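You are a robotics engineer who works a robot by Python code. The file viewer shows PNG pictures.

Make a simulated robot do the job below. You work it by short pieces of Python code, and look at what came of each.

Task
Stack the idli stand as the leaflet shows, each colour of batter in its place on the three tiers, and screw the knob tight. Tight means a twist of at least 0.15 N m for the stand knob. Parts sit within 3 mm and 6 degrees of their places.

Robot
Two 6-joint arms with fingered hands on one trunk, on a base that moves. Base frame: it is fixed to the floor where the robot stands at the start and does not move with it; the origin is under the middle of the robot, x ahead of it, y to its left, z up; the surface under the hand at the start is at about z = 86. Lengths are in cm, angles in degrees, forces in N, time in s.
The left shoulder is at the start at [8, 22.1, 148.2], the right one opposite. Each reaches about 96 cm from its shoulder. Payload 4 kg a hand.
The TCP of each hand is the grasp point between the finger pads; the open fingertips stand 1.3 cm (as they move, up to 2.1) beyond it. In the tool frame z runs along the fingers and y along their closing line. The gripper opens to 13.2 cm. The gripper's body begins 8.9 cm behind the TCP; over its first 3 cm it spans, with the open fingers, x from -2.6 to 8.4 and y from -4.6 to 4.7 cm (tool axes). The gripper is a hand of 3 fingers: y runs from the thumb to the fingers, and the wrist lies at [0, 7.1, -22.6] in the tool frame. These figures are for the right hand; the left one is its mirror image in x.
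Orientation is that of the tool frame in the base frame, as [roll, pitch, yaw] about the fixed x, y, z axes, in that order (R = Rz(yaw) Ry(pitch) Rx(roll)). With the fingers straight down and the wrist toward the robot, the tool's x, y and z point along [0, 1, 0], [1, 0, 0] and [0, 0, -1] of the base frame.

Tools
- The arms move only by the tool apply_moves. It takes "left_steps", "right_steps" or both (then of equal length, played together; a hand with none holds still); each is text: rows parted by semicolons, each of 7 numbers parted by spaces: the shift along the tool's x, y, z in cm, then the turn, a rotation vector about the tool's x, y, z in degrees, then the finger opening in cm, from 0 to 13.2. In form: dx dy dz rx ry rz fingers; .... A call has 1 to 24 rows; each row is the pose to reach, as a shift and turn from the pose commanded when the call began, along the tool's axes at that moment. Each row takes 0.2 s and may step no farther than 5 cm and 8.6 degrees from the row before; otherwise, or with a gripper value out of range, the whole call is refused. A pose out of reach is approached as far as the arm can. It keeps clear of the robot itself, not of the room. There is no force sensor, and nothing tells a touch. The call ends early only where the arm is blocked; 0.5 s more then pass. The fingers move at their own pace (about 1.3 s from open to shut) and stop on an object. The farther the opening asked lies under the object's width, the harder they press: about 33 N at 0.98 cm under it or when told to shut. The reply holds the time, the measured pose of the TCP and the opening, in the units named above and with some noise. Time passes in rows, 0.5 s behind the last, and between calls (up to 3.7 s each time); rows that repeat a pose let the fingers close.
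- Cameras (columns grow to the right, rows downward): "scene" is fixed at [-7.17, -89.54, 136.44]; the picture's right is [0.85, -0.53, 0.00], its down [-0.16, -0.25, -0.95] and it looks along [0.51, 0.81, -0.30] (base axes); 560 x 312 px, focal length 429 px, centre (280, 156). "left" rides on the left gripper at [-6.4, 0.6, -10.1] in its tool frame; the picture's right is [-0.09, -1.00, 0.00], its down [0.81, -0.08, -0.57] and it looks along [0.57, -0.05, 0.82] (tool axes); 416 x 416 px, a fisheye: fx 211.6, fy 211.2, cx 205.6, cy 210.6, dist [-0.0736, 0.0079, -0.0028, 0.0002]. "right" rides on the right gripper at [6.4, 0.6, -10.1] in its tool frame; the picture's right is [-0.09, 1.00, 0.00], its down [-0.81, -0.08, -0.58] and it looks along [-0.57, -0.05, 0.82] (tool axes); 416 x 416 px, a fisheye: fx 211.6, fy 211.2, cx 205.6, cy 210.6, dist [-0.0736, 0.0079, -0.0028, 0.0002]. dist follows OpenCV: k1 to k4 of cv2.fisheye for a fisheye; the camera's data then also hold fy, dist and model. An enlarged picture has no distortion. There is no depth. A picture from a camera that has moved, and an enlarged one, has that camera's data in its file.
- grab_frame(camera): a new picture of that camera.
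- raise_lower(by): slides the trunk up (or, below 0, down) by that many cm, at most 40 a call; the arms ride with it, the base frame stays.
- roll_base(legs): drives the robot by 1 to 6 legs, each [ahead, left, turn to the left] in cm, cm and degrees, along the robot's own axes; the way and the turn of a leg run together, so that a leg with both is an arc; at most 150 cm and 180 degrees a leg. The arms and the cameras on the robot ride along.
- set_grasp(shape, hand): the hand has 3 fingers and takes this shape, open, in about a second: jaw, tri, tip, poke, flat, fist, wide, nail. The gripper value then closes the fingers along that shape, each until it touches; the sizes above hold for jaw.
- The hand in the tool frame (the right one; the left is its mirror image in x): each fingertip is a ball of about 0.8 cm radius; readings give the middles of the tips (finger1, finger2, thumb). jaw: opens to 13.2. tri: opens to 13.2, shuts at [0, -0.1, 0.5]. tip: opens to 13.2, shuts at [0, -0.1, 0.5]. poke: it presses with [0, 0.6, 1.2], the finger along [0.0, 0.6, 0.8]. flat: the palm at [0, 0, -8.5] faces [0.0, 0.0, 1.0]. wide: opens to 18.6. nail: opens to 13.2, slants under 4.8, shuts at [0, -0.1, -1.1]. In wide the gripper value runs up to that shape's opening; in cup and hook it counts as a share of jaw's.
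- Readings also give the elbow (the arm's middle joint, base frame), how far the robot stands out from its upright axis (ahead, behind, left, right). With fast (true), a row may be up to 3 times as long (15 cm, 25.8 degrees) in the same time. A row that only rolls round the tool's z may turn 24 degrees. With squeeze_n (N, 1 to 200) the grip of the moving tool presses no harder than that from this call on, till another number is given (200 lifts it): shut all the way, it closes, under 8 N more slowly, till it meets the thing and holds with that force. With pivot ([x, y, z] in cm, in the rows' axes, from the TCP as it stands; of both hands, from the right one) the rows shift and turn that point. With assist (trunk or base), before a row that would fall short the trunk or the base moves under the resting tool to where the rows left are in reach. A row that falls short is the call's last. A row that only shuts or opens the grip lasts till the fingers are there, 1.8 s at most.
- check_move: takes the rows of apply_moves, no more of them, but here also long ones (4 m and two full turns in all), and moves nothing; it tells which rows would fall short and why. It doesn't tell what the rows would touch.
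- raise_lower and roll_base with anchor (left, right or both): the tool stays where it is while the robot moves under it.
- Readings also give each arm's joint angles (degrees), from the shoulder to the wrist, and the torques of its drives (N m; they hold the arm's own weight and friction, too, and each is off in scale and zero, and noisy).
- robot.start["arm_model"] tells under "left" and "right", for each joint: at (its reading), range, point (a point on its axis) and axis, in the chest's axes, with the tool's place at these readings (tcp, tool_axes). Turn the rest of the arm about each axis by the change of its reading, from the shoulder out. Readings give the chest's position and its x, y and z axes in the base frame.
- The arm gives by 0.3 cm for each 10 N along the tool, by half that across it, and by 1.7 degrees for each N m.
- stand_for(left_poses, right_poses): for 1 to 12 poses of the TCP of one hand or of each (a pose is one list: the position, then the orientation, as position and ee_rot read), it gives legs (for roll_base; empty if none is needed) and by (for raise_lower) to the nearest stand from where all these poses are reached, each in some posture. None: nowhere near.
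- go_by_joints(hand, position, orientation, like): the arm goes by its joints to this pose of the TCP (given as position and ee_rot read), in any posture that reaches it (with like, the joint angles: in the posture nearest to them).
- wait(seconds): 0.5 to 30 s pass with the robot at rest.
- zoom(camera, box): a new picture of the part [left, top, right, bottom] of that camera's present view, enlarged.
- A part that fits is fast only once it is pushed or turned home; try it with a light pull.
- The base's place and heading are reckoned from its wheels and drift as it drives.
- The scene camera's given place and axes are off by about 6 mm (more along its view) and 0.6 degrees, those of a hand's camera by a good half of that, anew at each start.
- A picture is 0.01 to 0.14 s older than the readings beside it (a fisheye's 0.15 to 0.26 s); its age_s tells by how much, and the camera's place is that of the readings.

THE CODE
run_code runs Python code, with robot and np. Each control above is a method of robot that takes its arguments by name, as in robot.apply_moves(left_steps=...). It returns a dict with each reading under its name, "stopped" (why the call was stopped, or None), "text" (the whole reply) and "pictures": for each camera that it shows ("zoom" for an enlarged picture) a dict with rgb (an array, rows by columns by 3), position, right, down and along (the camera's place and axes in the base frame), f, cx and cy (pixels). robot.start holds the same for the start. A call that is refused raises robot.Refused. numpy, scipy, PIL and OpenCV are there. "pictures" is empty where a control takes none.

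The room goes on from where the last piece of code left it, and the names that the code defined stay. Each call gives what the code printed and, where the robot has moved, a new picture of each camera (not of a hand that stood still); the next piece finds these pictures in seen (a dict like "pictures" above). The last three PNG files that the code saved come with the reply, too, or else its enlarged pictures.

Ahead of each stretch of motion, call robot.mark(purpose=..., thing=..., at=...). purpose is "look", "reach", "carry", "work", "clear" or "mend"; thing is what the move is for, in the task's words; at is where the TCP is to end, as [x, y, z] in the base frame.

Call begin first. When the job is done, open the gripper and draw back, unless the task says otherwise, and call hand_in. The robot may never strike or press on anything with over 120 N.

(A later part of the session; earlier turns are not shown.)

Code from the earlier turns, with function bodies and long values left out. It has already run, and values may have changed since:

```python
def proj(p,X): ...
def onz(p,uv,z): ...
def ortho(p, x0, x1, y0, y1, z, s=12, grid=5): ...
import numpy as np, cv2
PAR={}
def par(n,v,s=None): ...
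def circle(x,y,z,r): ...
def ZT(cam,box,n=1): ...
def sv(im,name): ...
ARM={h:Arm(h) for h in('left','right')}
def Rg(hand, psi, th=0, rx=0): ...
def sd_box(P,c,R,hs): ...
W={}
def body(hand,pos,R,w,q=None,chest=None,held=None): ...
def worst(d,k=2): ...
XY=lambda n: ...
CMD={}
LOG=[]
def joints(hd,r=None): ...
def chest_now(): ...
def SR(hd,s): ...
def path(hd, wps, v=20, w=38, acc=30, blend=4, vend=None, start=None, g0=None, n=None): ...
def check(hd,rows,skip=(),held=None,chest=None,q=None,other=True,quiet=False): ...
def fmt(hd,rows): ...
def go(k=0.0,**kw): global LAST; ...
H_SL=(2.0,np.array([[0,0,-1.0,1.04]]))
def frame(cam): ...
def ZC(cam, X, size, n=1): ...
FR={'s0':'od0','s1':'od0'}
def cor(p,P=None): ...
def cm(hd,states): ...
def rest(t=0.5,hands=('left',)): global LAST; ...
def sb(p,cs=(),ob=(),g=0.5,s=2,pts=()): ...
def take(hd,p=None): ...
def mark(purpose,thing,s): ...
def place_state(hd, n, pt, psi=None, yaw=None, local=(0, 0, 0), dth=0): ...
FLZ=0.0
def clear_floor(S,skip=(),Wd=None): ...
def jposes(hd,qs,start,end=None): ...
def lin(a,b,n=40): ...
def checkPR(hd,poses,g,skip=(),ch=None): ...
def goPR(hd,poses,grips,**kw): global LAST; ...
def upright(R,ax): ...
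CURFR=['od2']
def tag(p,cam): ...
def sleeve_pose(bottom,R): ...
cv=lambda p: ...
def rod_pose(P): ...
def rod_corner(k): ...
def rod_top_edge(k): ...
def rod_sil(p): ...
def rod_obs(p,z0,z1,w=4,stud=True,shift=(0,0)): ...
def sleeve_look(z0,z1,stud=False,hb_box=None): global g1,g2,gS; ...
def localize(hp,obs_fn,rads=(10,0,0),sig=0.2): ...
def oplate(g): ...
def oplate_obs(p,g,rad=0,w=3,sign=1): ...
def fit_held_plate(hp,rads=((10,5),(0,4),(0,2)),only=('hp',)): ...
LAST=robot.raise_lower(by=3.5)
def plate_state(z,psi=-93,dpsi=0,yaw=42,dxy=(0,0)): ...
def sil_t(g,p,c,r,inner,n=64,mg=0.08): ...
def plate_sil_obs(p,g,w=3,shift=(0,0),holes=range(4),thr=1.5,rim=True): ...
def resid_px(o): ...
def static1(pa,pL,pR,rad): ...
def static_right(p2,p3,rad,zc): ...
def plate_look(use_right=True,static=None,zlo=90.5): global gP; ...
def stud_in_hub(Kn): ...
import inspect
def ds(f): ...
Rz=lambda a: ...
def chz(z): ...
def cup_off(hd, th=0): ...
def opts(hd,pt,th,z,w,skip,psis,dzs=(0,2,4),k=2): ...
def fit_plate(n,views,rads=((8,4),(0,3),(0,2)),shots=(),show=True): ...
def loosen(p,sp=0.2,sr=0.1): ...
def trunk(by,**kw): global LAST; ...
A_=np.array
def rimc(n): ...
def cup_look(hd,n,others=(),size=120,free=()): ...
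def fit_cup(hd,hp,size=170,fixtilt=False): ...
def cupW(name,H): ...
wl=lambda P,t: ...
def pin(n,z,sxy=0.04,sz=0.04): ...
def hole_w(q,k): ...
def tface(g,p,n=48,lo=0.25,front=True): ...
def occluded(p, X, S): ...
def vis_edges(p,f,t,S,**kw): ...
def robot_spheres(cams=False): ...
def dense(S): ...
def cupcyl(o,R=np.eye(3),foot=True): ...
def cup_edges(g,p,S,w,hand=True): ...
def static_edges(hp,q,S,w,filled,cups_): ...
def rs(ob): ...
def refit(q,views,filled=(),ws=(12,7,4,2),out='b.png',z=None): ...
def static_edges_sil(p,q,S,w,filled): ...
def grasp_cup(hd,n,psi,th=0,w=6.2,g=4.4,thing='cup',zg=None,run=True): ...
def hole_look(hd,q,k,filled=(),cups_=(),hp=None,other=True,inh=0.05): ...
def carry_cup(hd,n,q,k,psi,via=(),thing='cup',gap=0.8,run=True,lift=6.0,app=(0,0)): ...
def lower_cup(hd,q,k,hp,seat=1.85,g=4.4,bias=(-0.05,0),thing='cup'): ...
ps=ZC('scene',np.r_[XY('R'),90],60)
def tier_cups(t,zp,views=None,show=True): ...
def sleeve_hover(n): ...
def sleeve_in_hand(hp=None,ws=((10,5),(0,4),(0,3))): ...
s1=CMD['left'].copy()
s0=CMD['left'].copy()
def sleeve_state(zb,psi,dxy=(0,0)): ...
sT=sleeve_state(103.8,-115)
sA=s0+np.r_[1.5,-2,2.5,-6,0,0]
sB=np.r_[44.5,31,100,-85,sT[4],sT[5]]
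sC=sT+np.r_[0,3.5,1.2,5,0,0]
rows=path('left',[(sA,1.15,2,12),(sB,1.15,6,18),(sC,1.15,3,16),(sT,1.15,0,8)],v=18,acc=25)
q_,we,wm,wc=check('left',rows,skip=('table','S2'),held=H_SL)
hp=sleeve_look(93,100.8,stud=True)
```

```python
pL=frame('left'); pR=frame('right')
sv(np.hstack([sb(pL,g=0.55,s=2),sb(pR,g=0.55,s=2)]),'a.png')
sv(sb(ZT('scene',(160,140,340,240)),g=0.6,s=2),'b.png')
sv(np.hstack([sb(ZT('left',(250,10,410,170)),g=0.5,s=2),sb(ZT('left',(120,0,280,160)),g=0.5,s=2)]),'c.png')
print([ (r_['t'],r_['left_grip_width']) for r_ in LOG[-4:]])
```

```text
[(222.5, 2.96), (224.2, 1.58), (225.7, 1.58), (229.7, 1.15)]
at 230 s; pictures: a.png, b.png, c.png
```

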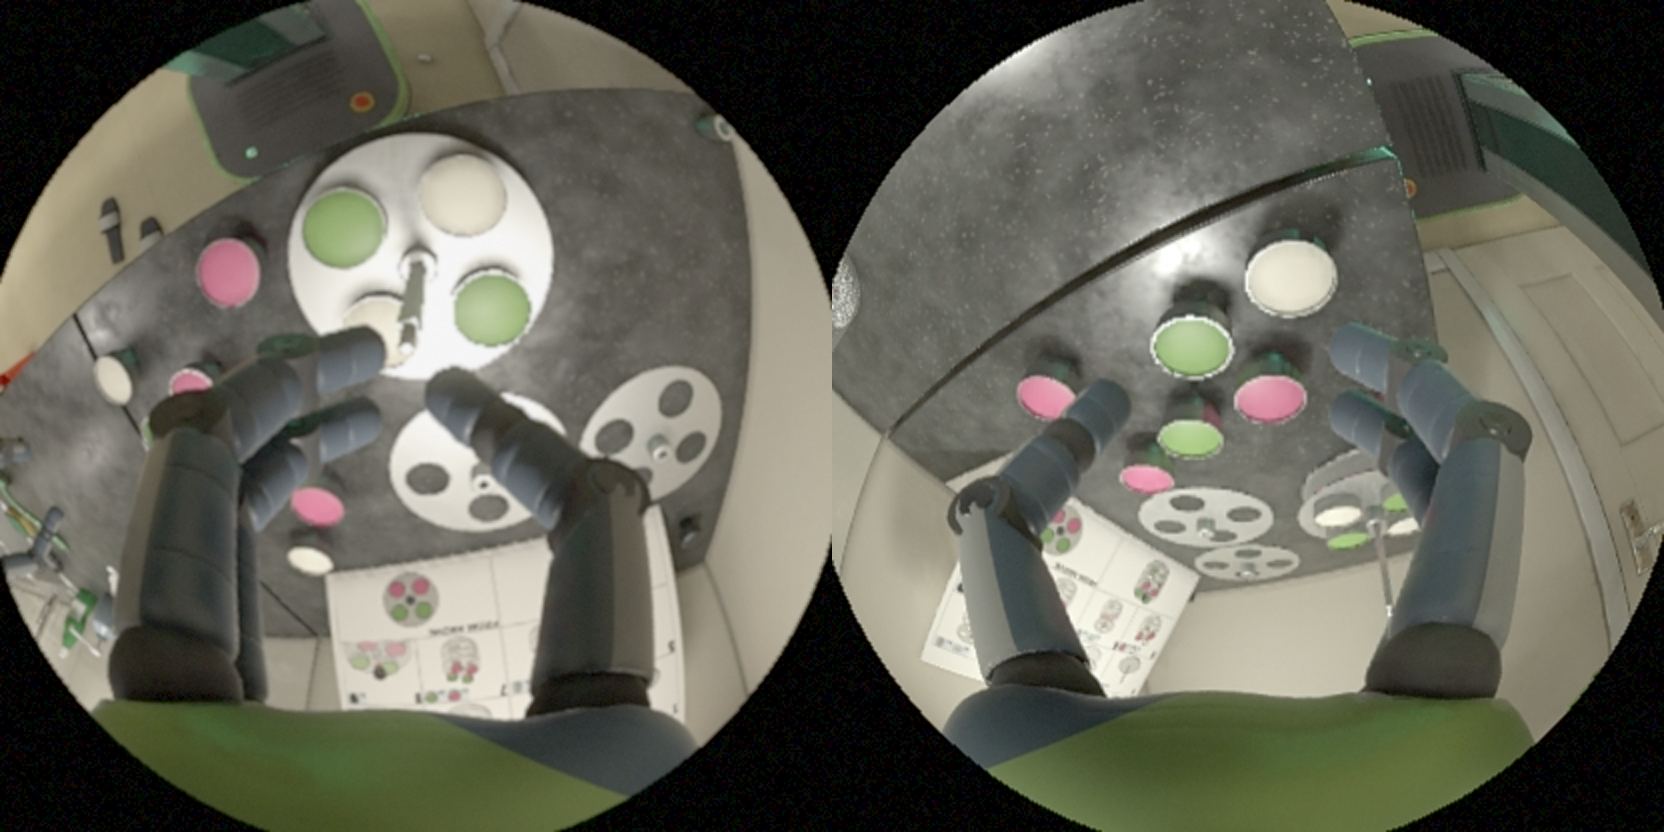

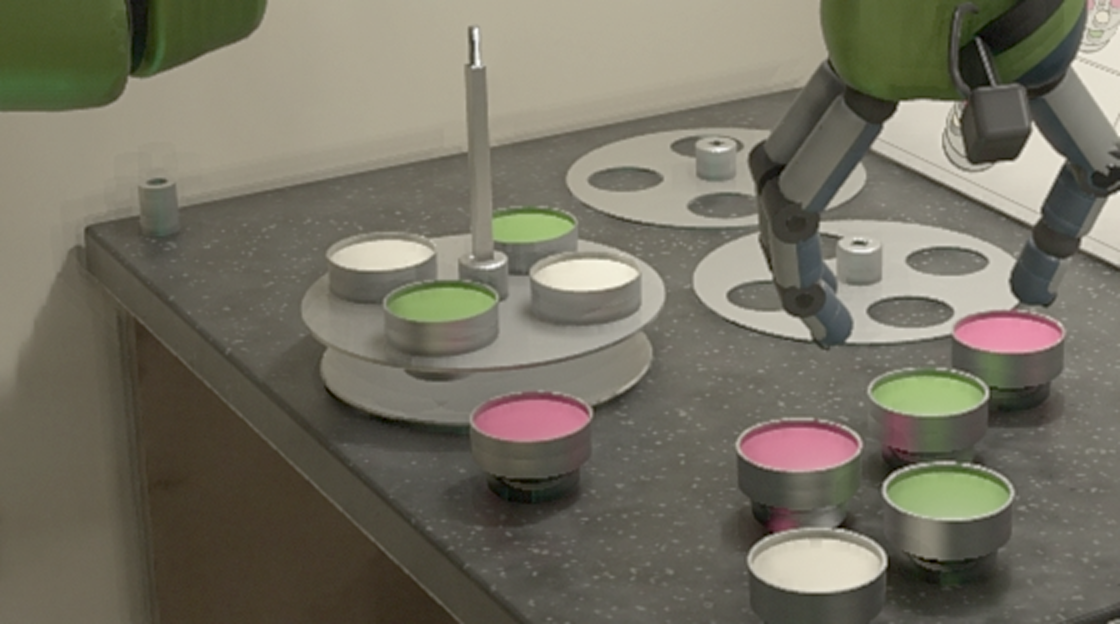

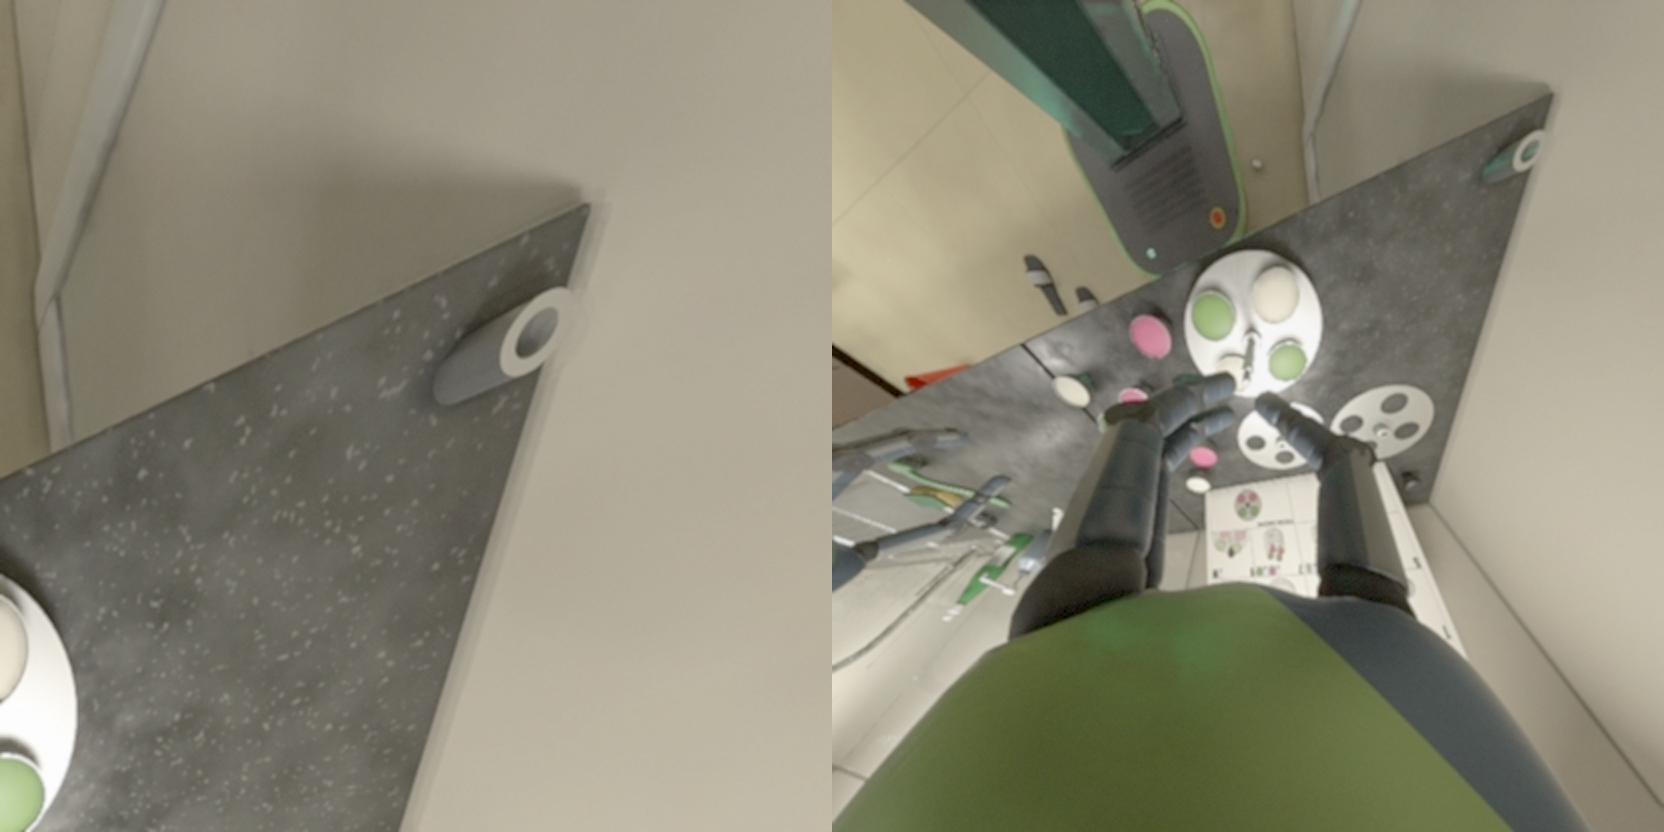

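```python
print(ds(fmt)); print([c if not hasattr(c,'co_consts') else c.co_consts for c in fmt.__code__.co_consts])
print([repr(float(v)) for v in rows[:,6]])
print([r_.split()[-1] for r_ in fmt('left',rows).split(';')])
for r_ in LOG[:40]:
    print(r_['t'],r_['left_grip_width'],r_['left_position'],r_['left_fingertips'])
zf=ZT('left',(195,12,229,46),3)
sv(sb(zf,g=0.6,s=2),'a.png')
```

```text
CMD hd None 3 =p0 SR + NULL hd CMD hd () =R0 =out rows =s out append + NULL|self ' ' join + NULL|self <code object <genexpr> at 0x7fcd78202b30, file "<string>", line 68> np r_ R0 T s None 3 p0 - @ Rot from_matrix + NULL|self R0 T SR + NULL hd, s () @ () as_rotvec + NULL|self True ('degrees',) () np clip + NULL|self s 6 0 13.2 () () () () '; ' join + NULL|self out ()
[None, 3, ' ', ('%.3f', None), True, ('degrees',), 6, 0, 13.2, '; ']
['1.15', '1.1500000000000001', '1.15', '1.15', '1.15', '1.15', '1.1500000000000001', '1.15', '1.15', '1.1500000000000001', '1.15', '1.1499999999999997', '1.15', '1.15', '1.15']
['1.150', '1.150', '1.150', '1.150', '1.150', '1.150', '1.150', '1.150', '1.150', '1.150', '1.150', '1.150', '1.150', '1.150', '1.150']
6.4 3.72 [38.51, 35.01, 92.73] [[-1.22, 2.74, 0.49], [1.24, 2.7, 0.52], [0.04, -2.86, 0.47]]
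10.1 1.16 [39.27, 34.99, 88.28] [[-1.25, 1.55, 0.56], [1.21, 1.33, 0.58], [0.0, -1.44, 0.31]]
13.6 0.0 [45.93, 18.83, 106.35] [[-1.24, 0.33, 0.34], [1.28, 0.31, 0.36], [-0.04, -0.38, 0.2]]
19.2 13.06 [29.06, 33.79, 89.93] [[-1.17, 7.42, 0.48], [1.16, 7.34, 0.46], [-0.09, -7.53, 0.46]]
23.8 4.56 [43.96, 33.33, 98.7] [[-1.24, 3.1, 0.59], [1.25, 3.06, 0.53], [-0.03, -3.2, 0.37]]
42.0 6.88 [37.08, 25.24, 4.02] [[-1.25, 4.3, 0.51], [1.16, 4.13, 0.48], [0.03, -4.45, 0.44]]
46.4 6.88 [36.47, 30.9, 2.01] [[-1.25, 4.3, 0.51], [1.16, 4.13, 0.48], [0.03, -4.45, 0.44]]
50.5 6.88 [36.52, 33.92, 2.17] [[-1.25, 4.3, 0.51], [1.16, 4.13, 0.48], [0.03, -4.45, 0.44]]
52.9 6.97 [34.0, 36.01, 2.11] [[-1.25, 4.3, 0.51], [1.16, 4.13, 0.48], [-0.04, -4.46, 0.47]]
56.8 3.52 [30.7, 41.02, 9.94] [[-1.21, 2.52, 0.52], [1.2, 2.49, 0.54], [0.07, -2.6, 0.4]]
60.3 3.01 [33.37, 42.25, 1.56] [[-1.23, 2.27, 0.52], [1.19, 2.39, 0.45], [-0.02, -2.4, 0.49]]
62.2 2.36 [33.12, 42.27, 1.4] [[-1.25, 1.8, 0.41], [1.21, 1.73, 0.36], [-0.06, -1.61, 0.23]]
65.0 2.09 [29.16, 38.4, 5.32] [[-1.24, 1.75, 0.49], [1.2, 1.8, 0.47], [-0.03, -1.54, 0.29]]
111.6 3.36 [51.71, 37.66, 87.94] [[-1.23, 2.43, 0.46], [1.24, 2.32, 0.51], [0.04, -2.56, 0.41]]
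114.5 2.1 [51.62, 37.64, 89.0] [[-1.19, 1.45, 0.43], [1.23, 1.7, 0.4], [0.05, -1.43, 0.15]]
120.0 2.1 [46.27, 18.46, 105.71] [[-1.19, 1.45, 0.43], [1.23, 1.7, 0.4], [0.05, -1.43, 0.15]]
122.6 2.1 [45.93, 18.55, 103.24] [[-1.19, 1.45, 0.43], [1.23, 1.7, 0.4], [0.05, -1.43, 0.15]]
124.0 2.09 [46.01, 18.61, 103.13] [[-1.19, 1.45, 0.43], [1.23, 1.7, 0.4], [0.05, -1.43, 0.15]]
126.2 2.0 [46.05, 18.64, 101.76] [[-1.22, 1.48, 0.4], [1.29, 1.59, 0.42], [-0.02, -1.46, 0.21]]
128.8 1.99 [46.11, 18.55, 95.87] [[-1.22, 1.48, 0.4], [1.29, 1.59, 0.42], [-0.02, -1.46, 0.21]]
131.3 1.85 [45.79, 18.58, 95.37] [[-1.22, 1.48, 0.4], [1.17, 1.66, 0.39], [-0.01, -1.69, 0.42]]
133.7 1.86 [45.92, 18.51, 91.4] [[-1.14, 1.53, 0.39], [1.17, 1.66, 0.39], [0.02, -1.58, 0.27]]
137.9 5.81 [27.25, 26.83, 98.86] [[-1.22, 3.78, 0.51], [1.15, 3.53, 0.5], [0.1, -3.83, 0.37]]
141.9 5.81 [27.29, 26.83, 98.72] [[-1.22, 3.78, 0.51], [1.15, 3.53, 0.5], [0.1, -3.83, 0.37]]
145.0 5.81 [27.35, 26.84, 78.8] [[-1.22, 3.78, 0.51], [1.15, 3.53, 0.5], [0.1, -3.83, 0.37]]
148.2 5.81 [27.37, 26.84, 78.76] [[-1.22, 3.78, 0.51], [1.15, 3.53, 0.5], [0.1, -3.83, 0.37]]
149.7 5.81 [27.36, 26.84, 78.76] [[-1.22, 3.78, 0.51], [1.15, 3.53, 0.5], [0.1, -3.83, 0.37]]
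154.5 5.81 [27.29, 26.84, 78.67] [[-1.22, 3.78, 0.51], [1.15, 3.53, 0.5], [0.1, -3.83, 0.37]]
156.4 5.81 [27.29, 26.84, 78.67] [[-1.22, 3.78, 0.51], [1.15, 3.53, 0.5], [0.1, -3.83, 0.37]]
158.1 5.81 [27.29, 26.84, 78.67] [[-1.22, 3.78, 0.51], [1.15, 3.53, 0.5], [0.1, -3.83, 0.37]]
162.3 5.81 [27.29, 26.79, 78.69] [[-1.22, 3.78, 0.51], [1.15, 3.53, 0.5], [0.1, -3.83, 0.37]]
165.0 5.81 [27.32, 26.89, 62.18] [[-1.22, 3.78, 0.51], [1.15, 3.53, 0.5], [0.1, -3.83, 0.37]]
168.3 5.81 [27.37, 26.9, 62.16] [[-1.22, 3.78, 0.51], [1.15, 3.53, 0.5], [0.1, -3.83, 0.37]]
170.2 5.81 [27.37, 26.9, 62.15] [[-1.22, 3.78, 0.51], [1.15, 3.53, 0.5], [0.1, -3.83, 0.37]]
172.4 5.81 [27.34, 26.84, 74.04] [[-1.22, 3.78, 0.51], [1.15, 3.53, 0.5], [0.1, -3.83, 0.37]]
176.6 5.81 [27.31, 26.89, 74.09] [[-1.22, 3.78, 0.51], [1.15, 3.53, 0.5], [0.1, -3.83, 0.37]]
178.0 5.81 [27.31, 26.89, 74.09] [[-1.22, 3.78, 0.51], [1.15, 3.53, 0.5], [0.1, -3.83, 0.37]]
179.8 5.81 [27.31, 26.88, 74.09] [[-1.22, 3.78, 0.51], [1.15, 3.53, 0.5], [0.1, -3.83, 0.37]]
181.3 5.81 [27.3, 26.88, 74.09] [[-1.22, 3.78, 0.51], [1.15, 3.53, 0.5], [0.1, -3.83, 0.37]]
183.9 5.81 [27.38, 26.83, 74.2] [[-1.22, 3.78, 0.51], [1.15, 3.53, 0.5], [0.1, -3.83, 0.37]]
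at 230 s; pictures: a.png
```

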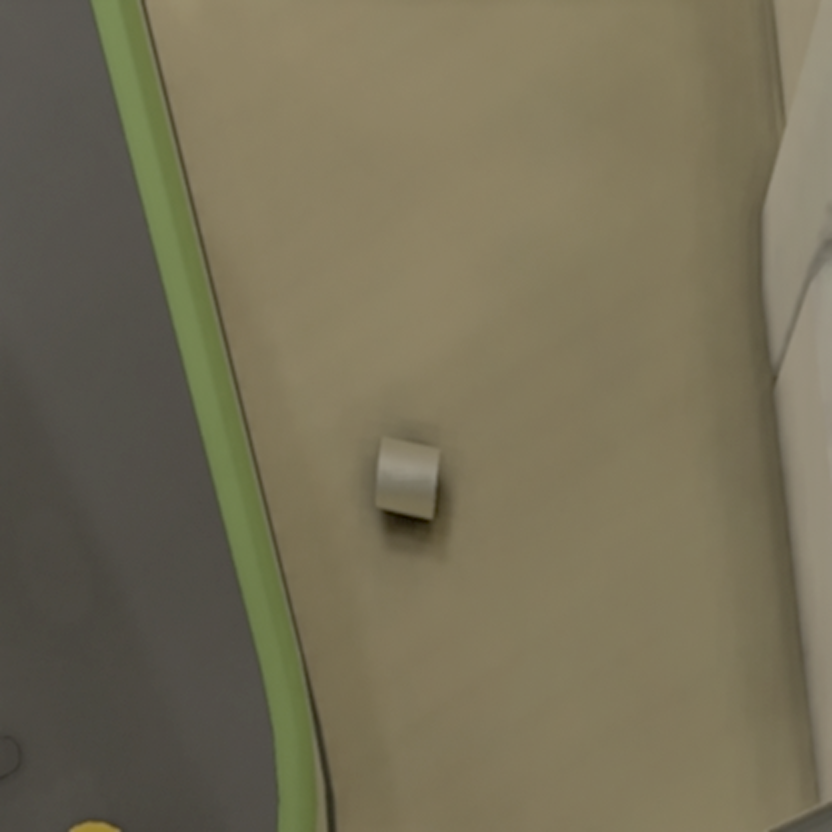

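```python
q=cor(zf)
P_=lambda u,v,z:onz(q,(u/2,v/2),z)
c=P_(409,478,1.05); print('centre',c.round(2))
for nm,(u,v) in dict(tl=(382,437),tr=(440,449),bl=(376,508),br=(433,520)).items(): print(nm,P_(u,v,1.05).round(2))
for uv in ((140,0),(245,400),(320,700),(330,820)): print('base edge',[P_(*uv,z).round(1) for z in (0,10,20,25)])
for uv in ((772,0),(780,130),(762,210),(775,390),(815,790)): print('wall foot',P_(*uv,0).round(1))
print(LAST['stands out'],LAST['robot x, y, heading'])
for r_ in LOG[5:13]: print(r_['t'],r_['left_position'],r_['left_ee_rot'],r_['left_joint angles'],r_['robot x, y, heading'],r_['chest position'],r_['right_position'],r_['stands out'])
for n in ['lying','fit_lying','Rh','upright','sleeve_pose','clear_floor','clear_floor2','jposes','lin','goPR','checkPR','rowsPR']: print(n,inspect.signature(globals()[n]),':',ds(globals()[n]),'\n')
print(FR, CURFR)
```

```text
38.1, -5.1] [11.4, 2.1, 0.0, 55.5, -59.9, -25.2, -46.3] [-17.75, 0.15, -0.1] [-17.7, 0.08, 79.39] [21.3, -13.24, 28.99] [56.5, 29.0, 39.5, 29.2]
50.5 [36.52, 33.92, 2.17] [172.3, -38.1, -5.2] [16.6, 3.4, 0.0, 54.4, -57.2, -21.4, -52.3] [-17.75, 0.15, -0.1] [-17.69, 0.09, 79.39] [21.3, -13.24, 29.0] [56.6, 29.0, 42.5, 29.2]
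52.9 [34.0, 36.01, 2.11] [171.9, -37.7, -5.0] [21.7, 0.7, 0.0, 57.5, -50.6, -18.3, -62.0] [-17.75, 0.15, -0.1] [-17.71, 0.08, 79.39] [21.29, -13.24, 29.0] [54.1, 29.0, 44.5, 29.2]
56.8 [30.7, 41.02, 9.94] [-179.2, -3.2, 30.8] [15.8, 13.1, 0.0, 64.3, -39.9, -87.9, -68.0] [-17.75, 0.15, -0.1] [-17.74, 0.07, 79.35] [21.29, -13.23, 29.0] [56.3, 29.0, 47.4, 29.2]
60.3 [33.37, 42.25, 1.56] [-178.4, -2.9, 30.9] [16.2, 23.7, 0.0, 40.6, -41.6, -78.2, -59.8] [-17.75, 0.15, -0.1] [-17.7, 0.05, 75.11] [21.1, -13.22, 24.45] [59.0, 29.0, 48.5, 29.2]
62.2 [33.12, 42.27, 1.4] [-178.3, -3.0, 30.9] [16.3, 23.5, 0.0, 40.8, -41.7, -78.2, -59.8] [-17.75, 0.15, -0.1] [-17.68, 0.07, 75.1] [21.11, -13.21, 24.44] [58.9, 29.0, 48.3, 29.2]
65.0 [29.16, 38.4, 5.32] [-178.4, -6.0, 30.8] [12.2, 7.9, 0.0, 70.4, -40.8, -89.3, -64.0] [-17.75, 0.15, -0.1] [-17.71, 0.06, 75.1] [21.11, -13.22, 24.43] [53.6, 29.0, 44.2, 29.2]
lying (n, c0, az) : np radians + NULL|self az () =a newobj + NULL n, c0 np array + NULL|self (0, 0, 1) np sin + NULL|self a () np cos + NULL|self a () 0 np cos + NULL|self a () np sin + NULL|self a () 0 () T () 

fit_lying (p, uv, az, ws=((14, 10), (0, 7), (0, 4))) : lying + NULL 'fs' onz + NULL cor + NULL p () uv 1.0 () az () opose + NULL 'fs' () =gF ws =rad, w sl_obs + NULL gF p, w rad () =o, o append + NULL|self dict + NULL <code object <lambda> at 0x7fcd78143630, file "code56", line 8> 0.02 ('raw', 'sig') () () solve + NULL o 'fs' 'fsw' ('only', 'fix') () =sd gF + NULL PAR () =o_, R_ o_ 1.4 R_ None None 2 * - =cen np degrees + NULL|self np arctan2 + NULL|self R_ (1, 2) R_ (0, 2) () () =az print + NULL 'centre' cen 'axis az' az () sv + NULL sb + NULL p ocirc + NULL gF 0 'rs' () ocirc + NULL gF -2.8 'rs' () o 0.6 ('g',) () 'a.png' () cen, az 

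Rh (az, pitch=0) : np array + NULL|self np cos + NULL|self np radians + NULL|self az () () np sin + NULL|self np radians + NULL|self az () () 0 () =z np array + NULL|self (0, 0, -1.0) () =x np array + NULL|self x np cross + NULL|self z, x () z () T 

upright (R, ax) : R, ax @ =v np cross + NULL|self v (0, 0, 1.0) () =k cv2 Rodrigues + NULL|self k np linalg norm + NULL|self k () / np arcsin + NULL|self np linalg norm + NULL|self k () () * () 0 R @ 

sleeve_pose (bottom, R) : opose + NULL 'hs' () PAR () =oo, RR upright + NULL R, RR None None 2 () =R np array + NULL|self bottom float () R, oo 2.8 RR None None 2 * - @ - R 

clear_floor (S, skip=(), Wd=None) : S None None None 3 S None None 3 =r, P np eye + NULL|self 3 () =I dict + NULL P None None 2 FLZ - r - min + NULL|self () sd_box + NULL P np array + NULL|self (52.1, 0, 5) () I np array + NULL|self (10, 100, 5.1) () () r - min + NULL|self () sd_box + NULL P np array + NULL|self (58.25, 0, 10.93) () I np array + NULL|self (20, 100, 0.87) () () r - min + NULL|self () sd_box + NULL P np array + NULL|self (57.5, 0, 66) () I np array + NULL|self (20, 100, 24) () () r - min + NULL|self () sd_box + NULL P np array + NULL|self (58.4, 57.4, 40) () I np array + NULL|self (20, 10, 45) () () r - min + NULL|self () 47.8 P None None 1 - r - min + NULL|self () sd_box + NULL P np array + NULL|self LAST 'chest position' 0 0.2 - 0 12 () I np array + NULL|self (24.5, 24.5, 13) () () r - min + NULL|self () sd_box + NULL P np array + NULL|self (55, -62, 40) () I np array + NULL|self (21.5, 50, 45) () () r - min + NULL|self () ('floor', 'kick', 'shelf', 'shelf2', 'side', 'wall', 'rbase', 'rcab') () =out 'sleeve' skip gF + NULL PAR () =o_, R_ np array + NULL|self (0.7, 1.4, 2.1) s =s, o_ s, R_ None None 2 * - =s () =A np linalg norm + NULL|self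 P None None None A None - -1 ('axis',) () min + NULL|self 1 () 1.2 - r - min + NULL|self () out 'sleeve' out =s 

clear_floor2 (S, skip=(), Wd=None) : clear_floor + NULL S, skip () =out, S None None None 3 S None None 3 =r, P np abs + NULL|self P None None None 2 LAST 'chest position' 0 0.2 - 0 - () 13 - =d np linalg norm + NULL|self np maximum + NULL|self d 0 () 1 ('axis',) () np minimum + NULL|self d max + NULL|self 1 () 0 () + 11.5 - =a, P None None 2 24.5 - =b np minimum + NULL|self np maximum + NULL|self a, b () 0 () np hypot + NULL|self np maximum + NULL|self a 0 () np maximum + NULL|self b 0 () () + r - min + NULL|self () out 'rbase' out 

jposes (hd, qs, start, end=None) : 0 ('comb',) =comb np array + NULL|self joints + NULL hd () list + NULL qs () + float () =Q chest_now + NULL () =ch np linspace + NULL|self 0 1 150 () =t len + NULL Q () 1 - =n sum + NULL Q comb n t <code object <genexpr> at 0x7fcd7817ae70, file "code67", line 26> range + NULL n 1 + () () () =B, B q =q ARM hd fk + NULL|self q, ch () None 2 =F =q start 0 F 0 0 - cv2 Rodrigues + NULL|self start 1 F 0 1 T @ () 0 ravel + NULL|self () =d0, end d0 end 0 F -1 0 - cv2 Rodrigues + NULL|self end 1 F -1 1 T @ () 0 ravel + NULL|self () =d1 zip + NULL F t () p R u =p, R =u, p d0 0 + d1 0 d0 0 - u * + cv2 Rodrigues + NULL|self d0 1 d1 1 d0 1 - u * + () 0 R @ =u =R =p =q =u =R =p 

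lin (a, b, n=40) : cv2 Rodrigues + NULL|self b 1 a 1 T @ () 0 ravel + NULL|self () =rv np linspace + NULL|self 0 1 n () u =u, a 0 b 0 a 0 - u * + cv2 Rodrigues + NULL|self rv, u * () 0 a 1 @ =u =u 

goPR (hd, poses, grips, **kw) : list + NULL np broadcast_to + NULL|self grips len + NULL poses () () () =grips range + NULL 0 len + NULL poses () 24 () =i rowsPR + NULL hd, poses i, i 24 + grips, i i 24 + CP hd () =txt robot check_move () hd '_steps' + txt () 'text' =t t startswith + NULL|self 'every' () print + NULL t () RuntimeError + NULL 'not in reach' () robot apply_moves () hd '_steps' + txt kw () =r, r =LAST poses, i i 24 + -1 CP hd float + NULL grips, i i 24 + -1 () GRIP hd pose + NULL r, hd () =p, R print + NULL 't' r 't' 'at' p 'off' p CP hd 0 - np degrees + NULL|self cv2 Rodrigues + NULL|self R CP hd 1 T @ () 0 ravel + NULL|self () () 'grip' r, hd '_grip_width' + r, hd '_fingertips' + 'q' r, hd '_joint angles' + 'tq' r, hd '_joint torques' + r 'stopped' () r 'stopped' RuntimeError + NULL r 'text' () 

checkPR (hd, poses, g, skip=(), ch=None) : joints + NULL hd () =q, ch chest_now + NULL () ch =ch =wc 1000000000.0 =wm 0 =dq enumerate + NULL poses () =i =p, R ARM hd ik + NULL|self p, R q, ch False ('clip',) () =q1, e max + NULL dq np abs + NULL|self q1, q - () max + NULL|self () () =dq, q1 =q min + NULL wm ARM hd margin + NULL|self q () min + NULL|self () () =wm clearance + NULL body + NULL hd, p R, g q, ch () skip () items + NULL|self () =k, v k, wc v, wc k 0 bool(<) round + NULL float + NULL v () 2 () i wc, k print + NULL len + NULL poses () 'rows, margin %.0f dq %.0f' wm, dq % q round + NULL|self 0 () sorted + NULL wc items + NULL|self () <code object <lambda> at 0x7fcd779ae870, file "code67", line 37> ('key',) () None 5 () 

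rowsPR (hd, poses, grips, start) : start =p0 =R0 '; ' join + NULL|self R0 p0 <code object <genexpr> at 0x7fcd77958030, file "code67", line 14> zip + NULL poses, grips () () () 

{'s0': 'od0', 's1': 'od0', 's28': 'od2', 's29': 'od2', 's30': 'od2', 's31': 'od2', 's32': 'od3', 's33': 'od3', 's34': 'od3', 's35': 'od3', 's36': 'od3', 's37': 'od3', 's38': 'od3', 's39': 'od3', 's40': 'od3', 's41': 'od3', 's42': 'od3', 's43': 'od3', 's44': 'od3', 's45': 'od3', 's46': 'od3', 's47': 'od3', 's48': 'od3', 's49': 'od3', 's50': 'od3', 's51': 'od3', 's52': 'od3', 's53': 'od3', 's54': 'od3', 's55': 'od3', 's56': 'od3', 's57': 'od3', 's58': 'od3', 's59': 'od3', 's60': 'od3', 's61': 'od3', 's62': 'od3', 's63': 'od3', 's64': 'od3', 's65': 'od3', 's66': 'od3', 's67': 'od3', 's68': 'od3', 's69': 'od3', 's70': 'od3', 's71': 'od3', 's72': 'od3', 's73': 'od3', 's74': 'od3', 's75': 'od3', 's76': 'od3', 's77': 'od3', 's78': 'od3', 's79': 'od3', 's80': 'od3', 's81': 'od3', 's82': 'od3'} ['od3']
at 230 s; pictures: none, as the robot has not moved
```

```python
print('centre',c.round(2))
for nm,(u,v) in dict(tl=(382,437),tr=(440,449),bl=(376,508),br=(433,520)).items(): print(nm,P_(u,v,1.05).round(2))
for uv in ((140,0),(245,400),(320,700),(330,820)): print('base edge',[P_(*uv,z).round(1) for z in (0,10,20,25)])
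for uv in ((772,0),(780,130),(762,210),(775,390),(815,790)): print('wall foot',P_(*uv,0).round(1))
print(LAST['stands out'],LAST['robot x, y, heading'],FLZ)
for r_ in LOG[3:7]: print(r_['t'],r_['left_position'],r_['left_ee_rot'],r_['left_joint angles'],r_['robot x, y, heading'],r_['chest position'],r_['right_position'],r_['stands out'])
zw=ZT('left',(150,0,280,100),2); sv(sb(zw,g=0.6,s=2),'a.png')
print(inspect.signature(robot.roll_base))
```

```text
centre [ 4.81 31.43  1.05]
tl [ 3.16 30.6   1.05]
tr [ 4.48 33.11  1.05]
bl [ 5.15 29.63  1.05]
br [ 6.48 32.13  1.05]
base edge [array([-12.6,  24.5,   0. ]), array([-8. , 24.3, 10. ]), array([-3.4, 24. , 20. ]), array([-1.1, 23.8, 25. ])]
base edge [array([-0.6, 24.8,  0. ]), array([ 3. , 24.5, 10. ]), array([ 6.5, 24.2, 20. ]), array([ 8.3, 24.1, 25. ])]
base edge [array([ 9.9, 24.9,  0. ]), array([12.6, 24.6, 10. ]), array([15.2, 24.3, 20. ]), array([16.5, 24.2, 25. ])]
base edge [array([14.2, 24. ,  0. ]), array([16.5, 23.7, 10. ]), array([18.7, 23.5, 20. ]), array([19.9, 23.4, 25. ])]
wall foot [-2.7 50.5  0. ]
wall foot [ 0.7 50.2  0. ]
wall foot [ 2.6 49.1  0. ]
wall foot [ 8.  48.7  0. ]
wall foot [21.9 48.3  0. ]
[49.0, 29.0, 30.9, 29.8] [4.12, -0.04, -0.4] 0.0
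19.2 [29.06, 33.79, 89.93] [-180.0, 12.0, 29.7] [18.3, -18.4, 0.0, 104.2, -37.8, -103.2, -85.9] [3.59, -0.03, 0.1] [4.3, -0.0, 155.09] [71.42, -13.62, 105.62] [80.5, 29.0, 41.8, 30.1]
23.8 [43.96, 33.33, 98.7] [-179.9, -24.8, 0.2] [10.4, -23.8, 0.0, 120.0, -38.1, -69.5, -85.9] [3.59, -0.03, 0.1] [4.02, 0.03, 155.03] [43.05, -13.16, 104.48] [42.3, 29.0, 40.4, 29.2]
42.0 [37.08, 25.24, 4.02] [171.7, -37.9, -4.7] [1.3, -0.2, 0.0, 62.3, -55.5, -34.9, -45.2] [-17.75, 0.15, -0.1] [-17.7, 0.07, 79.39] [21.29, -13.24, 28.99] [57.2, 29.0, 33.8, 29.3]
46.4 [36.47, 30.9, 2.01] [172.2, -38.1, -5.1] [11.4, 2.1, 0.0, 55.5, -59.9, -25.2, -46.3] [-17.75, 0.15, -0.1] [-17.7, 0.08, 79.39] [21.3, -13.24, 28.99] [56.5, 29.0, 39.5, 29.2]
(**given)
at 230 s; pictures: a.png
```

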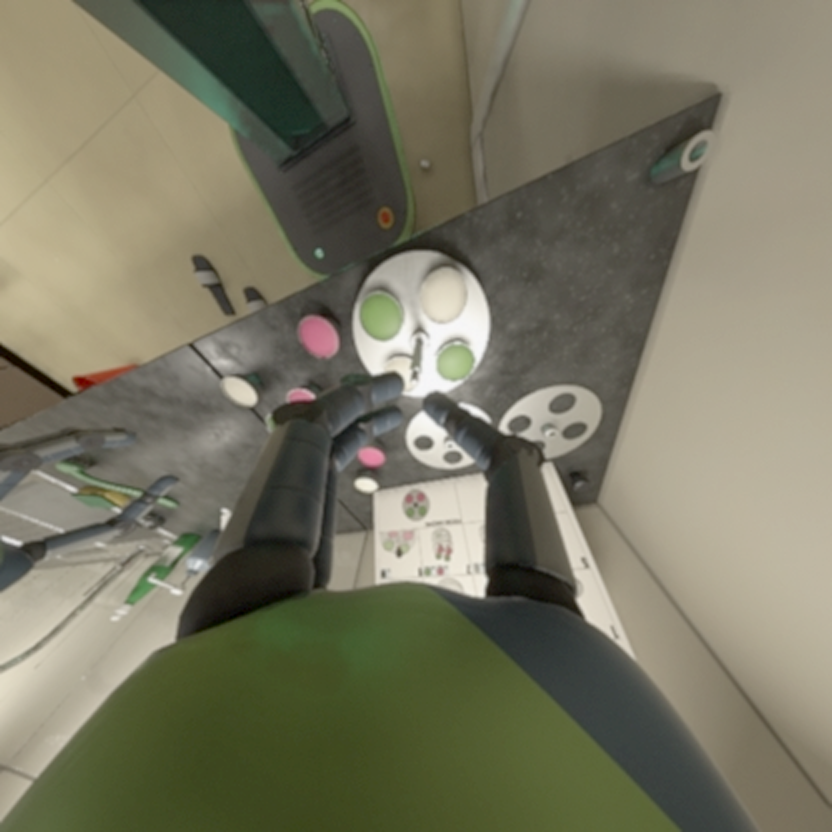

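```python
pold=ps if False else None
tier_cups(1,89.57)
z1=ZC('scene',np.r_[XY('S1'),87.5],24); sv(sb(z1,[circle('S1x','S1y','zs','rs')],g=0.7,s=1),'a.png')
print(rows[:,:4].round(1))
pL=frame('left'); pR=frame('right')
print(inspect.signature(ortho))
def floor_map(p,z=0,x=(-110,50),y=(-70,70),s=4):
    X,Y=np.meshgrid(np.arange(x[1],x[0],-1/s),np.arange(y[1],y[0],-1/s),indexing='ij')
    P=np.stack([X,Y,np.full_like(X,z)],-1).reshape(-1,3); q=cor(p); uv=proj(q,P).astype(np.float32)
    d=P-q['position']; okk=(d@q['along'])/np.linalg.norm(d,axis=1)>0.3
    uv[~okk]=-5
    im=cv2.remap(p['rgb'],uv[:,0].reshape(X.shape),uv[:,1].reshape(X.shape),cv2.INTER_LINEAR)
    im=(255*(im/255.)**0.6).astype(np.uint8).copy()
    for xx in range(-100,50,20): cv2.line(im,(0,(x[1]-xx)*s),(8,(x[1]-xx)*s),(255,0,0),1); cv2.putText(im,str(xx),(10,(x[1]-xx)*s+4),0,0.4,(255,0,0))
    return im
sv(np.hstack([floor_map(pL),floor_map(pR)]),'c.png')
```

```text
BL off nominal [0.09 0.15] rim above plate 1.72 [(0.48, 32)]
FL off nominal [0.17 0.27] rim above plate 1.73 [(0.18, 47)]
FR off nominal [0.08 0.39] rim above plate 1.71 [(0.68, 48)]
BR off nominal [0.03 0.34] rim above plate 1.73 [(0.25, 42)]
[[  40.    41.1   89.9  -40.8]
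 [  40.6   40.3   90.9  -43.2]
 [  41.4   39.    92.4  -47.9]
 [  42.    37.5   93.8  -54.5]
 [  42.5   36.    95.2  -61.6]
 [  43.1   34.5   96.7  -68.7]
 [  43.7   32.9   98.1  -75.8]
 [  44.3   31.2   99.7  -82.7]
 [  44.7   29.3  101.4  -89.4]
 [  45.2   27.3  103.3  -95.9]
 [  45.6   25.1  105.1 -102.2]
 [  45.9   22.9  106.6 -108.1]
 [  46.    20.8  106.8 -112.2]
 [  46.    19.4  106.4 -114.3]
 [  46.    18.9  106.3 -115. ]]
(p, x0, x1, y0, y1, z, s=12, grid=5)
at 230 s; pictures: b.png, a.png, c.png
```

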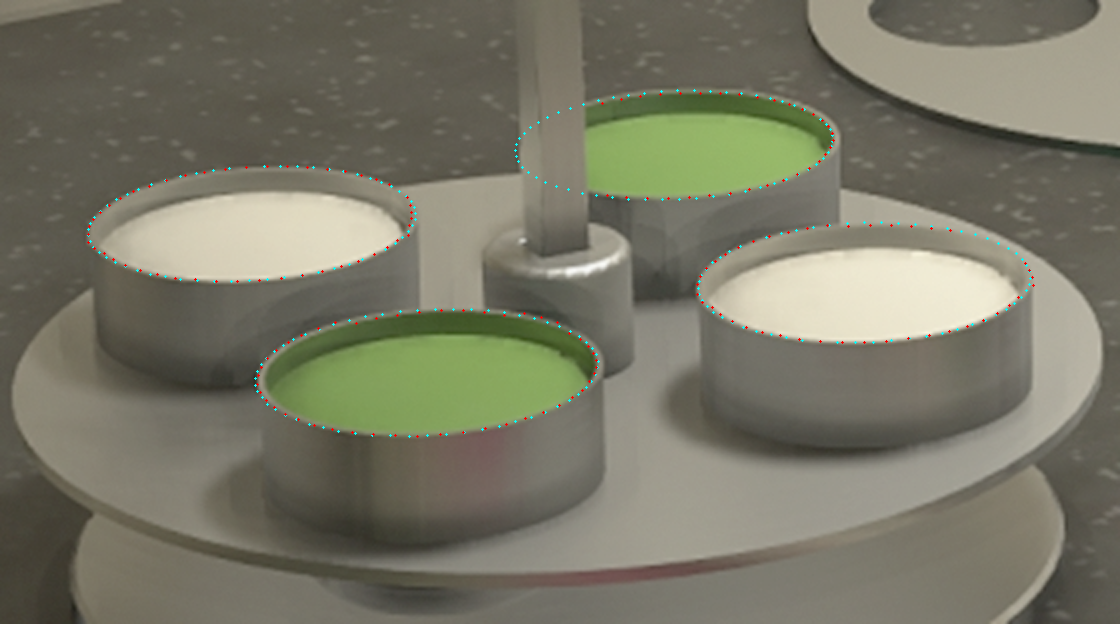

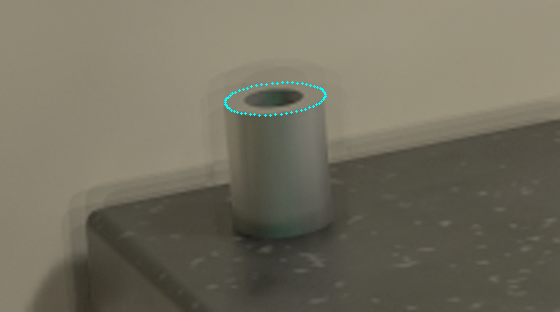

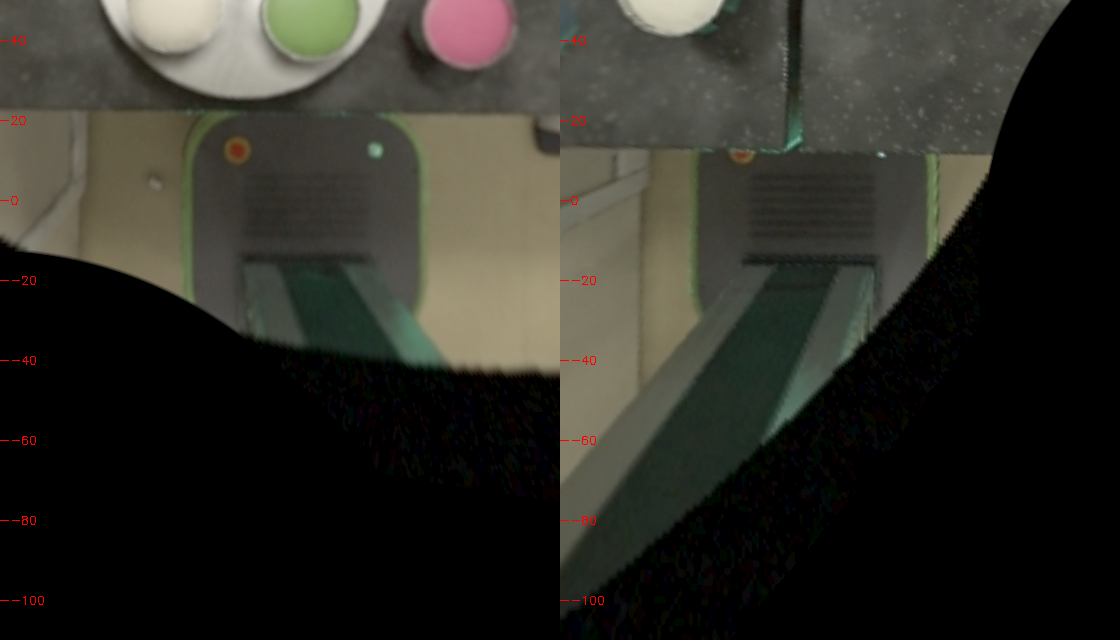

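```python
SFL=c.copy()
def newframe(n):
    o=CURFR[0]
    for k,s in zip('xya',(0.5,0.5,0.5)): par(n+k,PAR[o+k],s)
    CURFR[0]=n
def roll(legs,**kw):
    global LAST
    r=robot.roll_base(legs=legs,**kw); LAST=r; LOG.append(r)
    print('t',r['t'],'base',r['robot x, y, heading'],'stopped',r['stopped'])
    if r['stopped']: print(r['text']); raise RuntimeError('stopped')
    return r
robot.mark(purpose='mend',thing='second sleeve, dropped to the floor',at=[4.8,31.4,1.5])
r=roll([[-40,0,0]])
newframe('od4')
take('left'); take('right')
pL=frame('left'); pR=frame('right')
sv(np.hstack([sb(pL,g=0.55,s=2,pts=[SFL]),sb(pR,g=0.55,s=2,pts=[SFL])]),'a.png')
```

```text
t 232.9 base [-36.12, 0.07, -0.9] stopped None
left true [   6.43   18.81  106.2  -115.35   -0.23   -3.19] true-cmd [-39.6   -0.13  -0.08  -0.35   0.23   0.01]
right true [  6.3  -17.04 101.69 159.19  15.32   0.  ] true-cmd [-39.7   -0.04  -0.31  -0.81   0.32   0.  ]
at 233 s; pictures: scene, right, left, a.png
```

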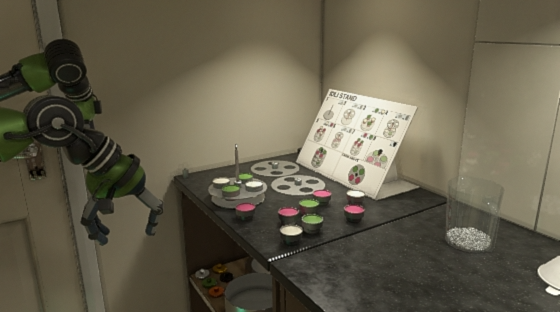

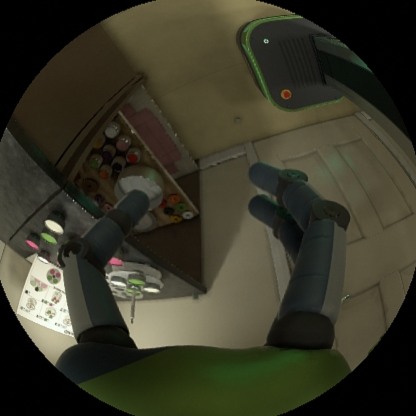

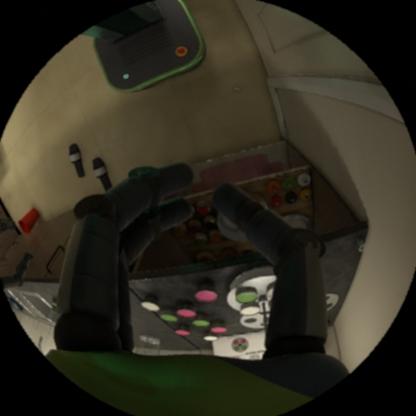

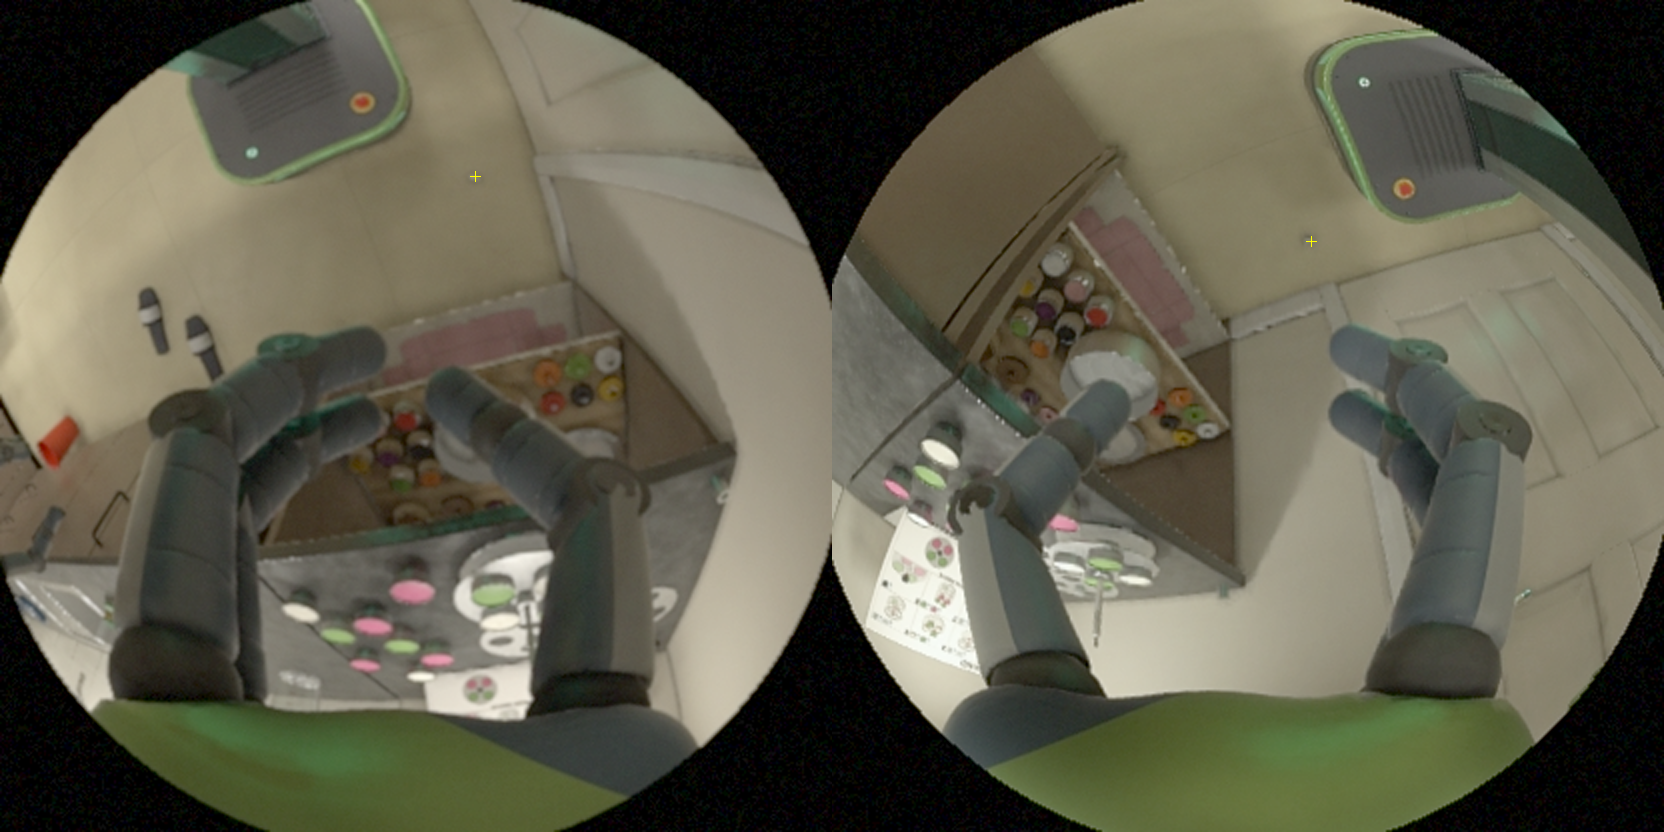

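```python
zl=ZC('left',SFL,30,2); zr=ZC('right',SFL,30,2)
cs=[]
sv(np.hstack([sb(zl,g=0.55,s=2,pts=[SFL]),sb(zr,g=0.55,s=2,pts=[SFL])]),'a.png')
def clear_floor3(S,skip=(),Wd=None):
    P,r=S[:,:3],S[:,3]; out=clear_floor(S,('sleeve',))
    cx=LAST['chest position'][0]-0.2
    d=np.abs(P[:,:2]-[cx,0])-13
    a=np.linalg.norm(np.maximum(d,0),axis=1)+np.minimum(d.max(1),0)-11.5; b=P[:,2]-24.5
    out['rbase']=(np.minimum(np.maximum(a,b),0)+np.hypot(np.maximum(a,0),np.maximum(b,0))-r).min()
    out['handle']=(sd_box(P,A_([0,46,100.]),np.eye(3),A_([12,3.5,8.]))-r).min()
    return out
clearance=clear_floor3
sH=np.r_[SFL[:2],91.5,-28,0,0]
rows=path('left',[(np.r_[6,25,97,-80,0,0],2.5,8),(sH,3.2)],v=20,w=40)
q_,*_=check('left',rows); print(cm('left',rows[:,:6]))
for zt in (78.3,):
    for z_ in (11.5,6,1.55):
        p=np.r_[SFL[:2],z_]; R=Rg('left',-28,0); ch=np.r_[chest_now()[:2],zt]
        q=ARM['left'].any(p,R,ch); print(zt,z_,q.round(0),worst(clearance(body('left',p,R,3.2,q,ch)),3))
print(worst(clearance(body('right',CMD['right'][:3]-[0,0,80],SR('right',CMD['right']),6.2,joints('right'),chest_now()-[0,0,80])),3))
```

```text
left 15 rows; ik err 0.01; joint margin -1.5 (14.0, 'j6') dq/row 6 q [   9.    2.   82.  -25. -116.  -42.] [('handle', (6.93, 14.0)), ('wall', (12.23, 14.0)), ('arm', (21.48, 0.0)), ('shelf2', (27.25, 14.0)), ('side', (33.86, 14.0))]
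left hand would fall short: row 14 (row 14: joint 5 at its end (1 is at the shoulder); short by 0.4 cm and 4.0 degrees; no clear posture reaches the last pose from here; it does with the base 10.0 cm ahead and 0.0 to the left; it 
78.3 11.5 [   9.    2.   82.  -25. -116.  -42.] [('rbase', 7.9), ('floor', 10.12), ('wall', 12.23)]
78.3 6 [   9.    5.   69.  -24. -107.  -37.] [('floor', 4.62), ('rbase', 6.76), ('wall', 12.23)]
78.3 1.55 [  9.   9.  56. -23. -98. -33.] [('floor', 0.17), ('rbase', 6.49), ('wall', 12.23)]
[('rbase', 10.53), ('floor', 20.04), ('rcab', 21.13)]
at 233 s; pictures: scene, a.png
```

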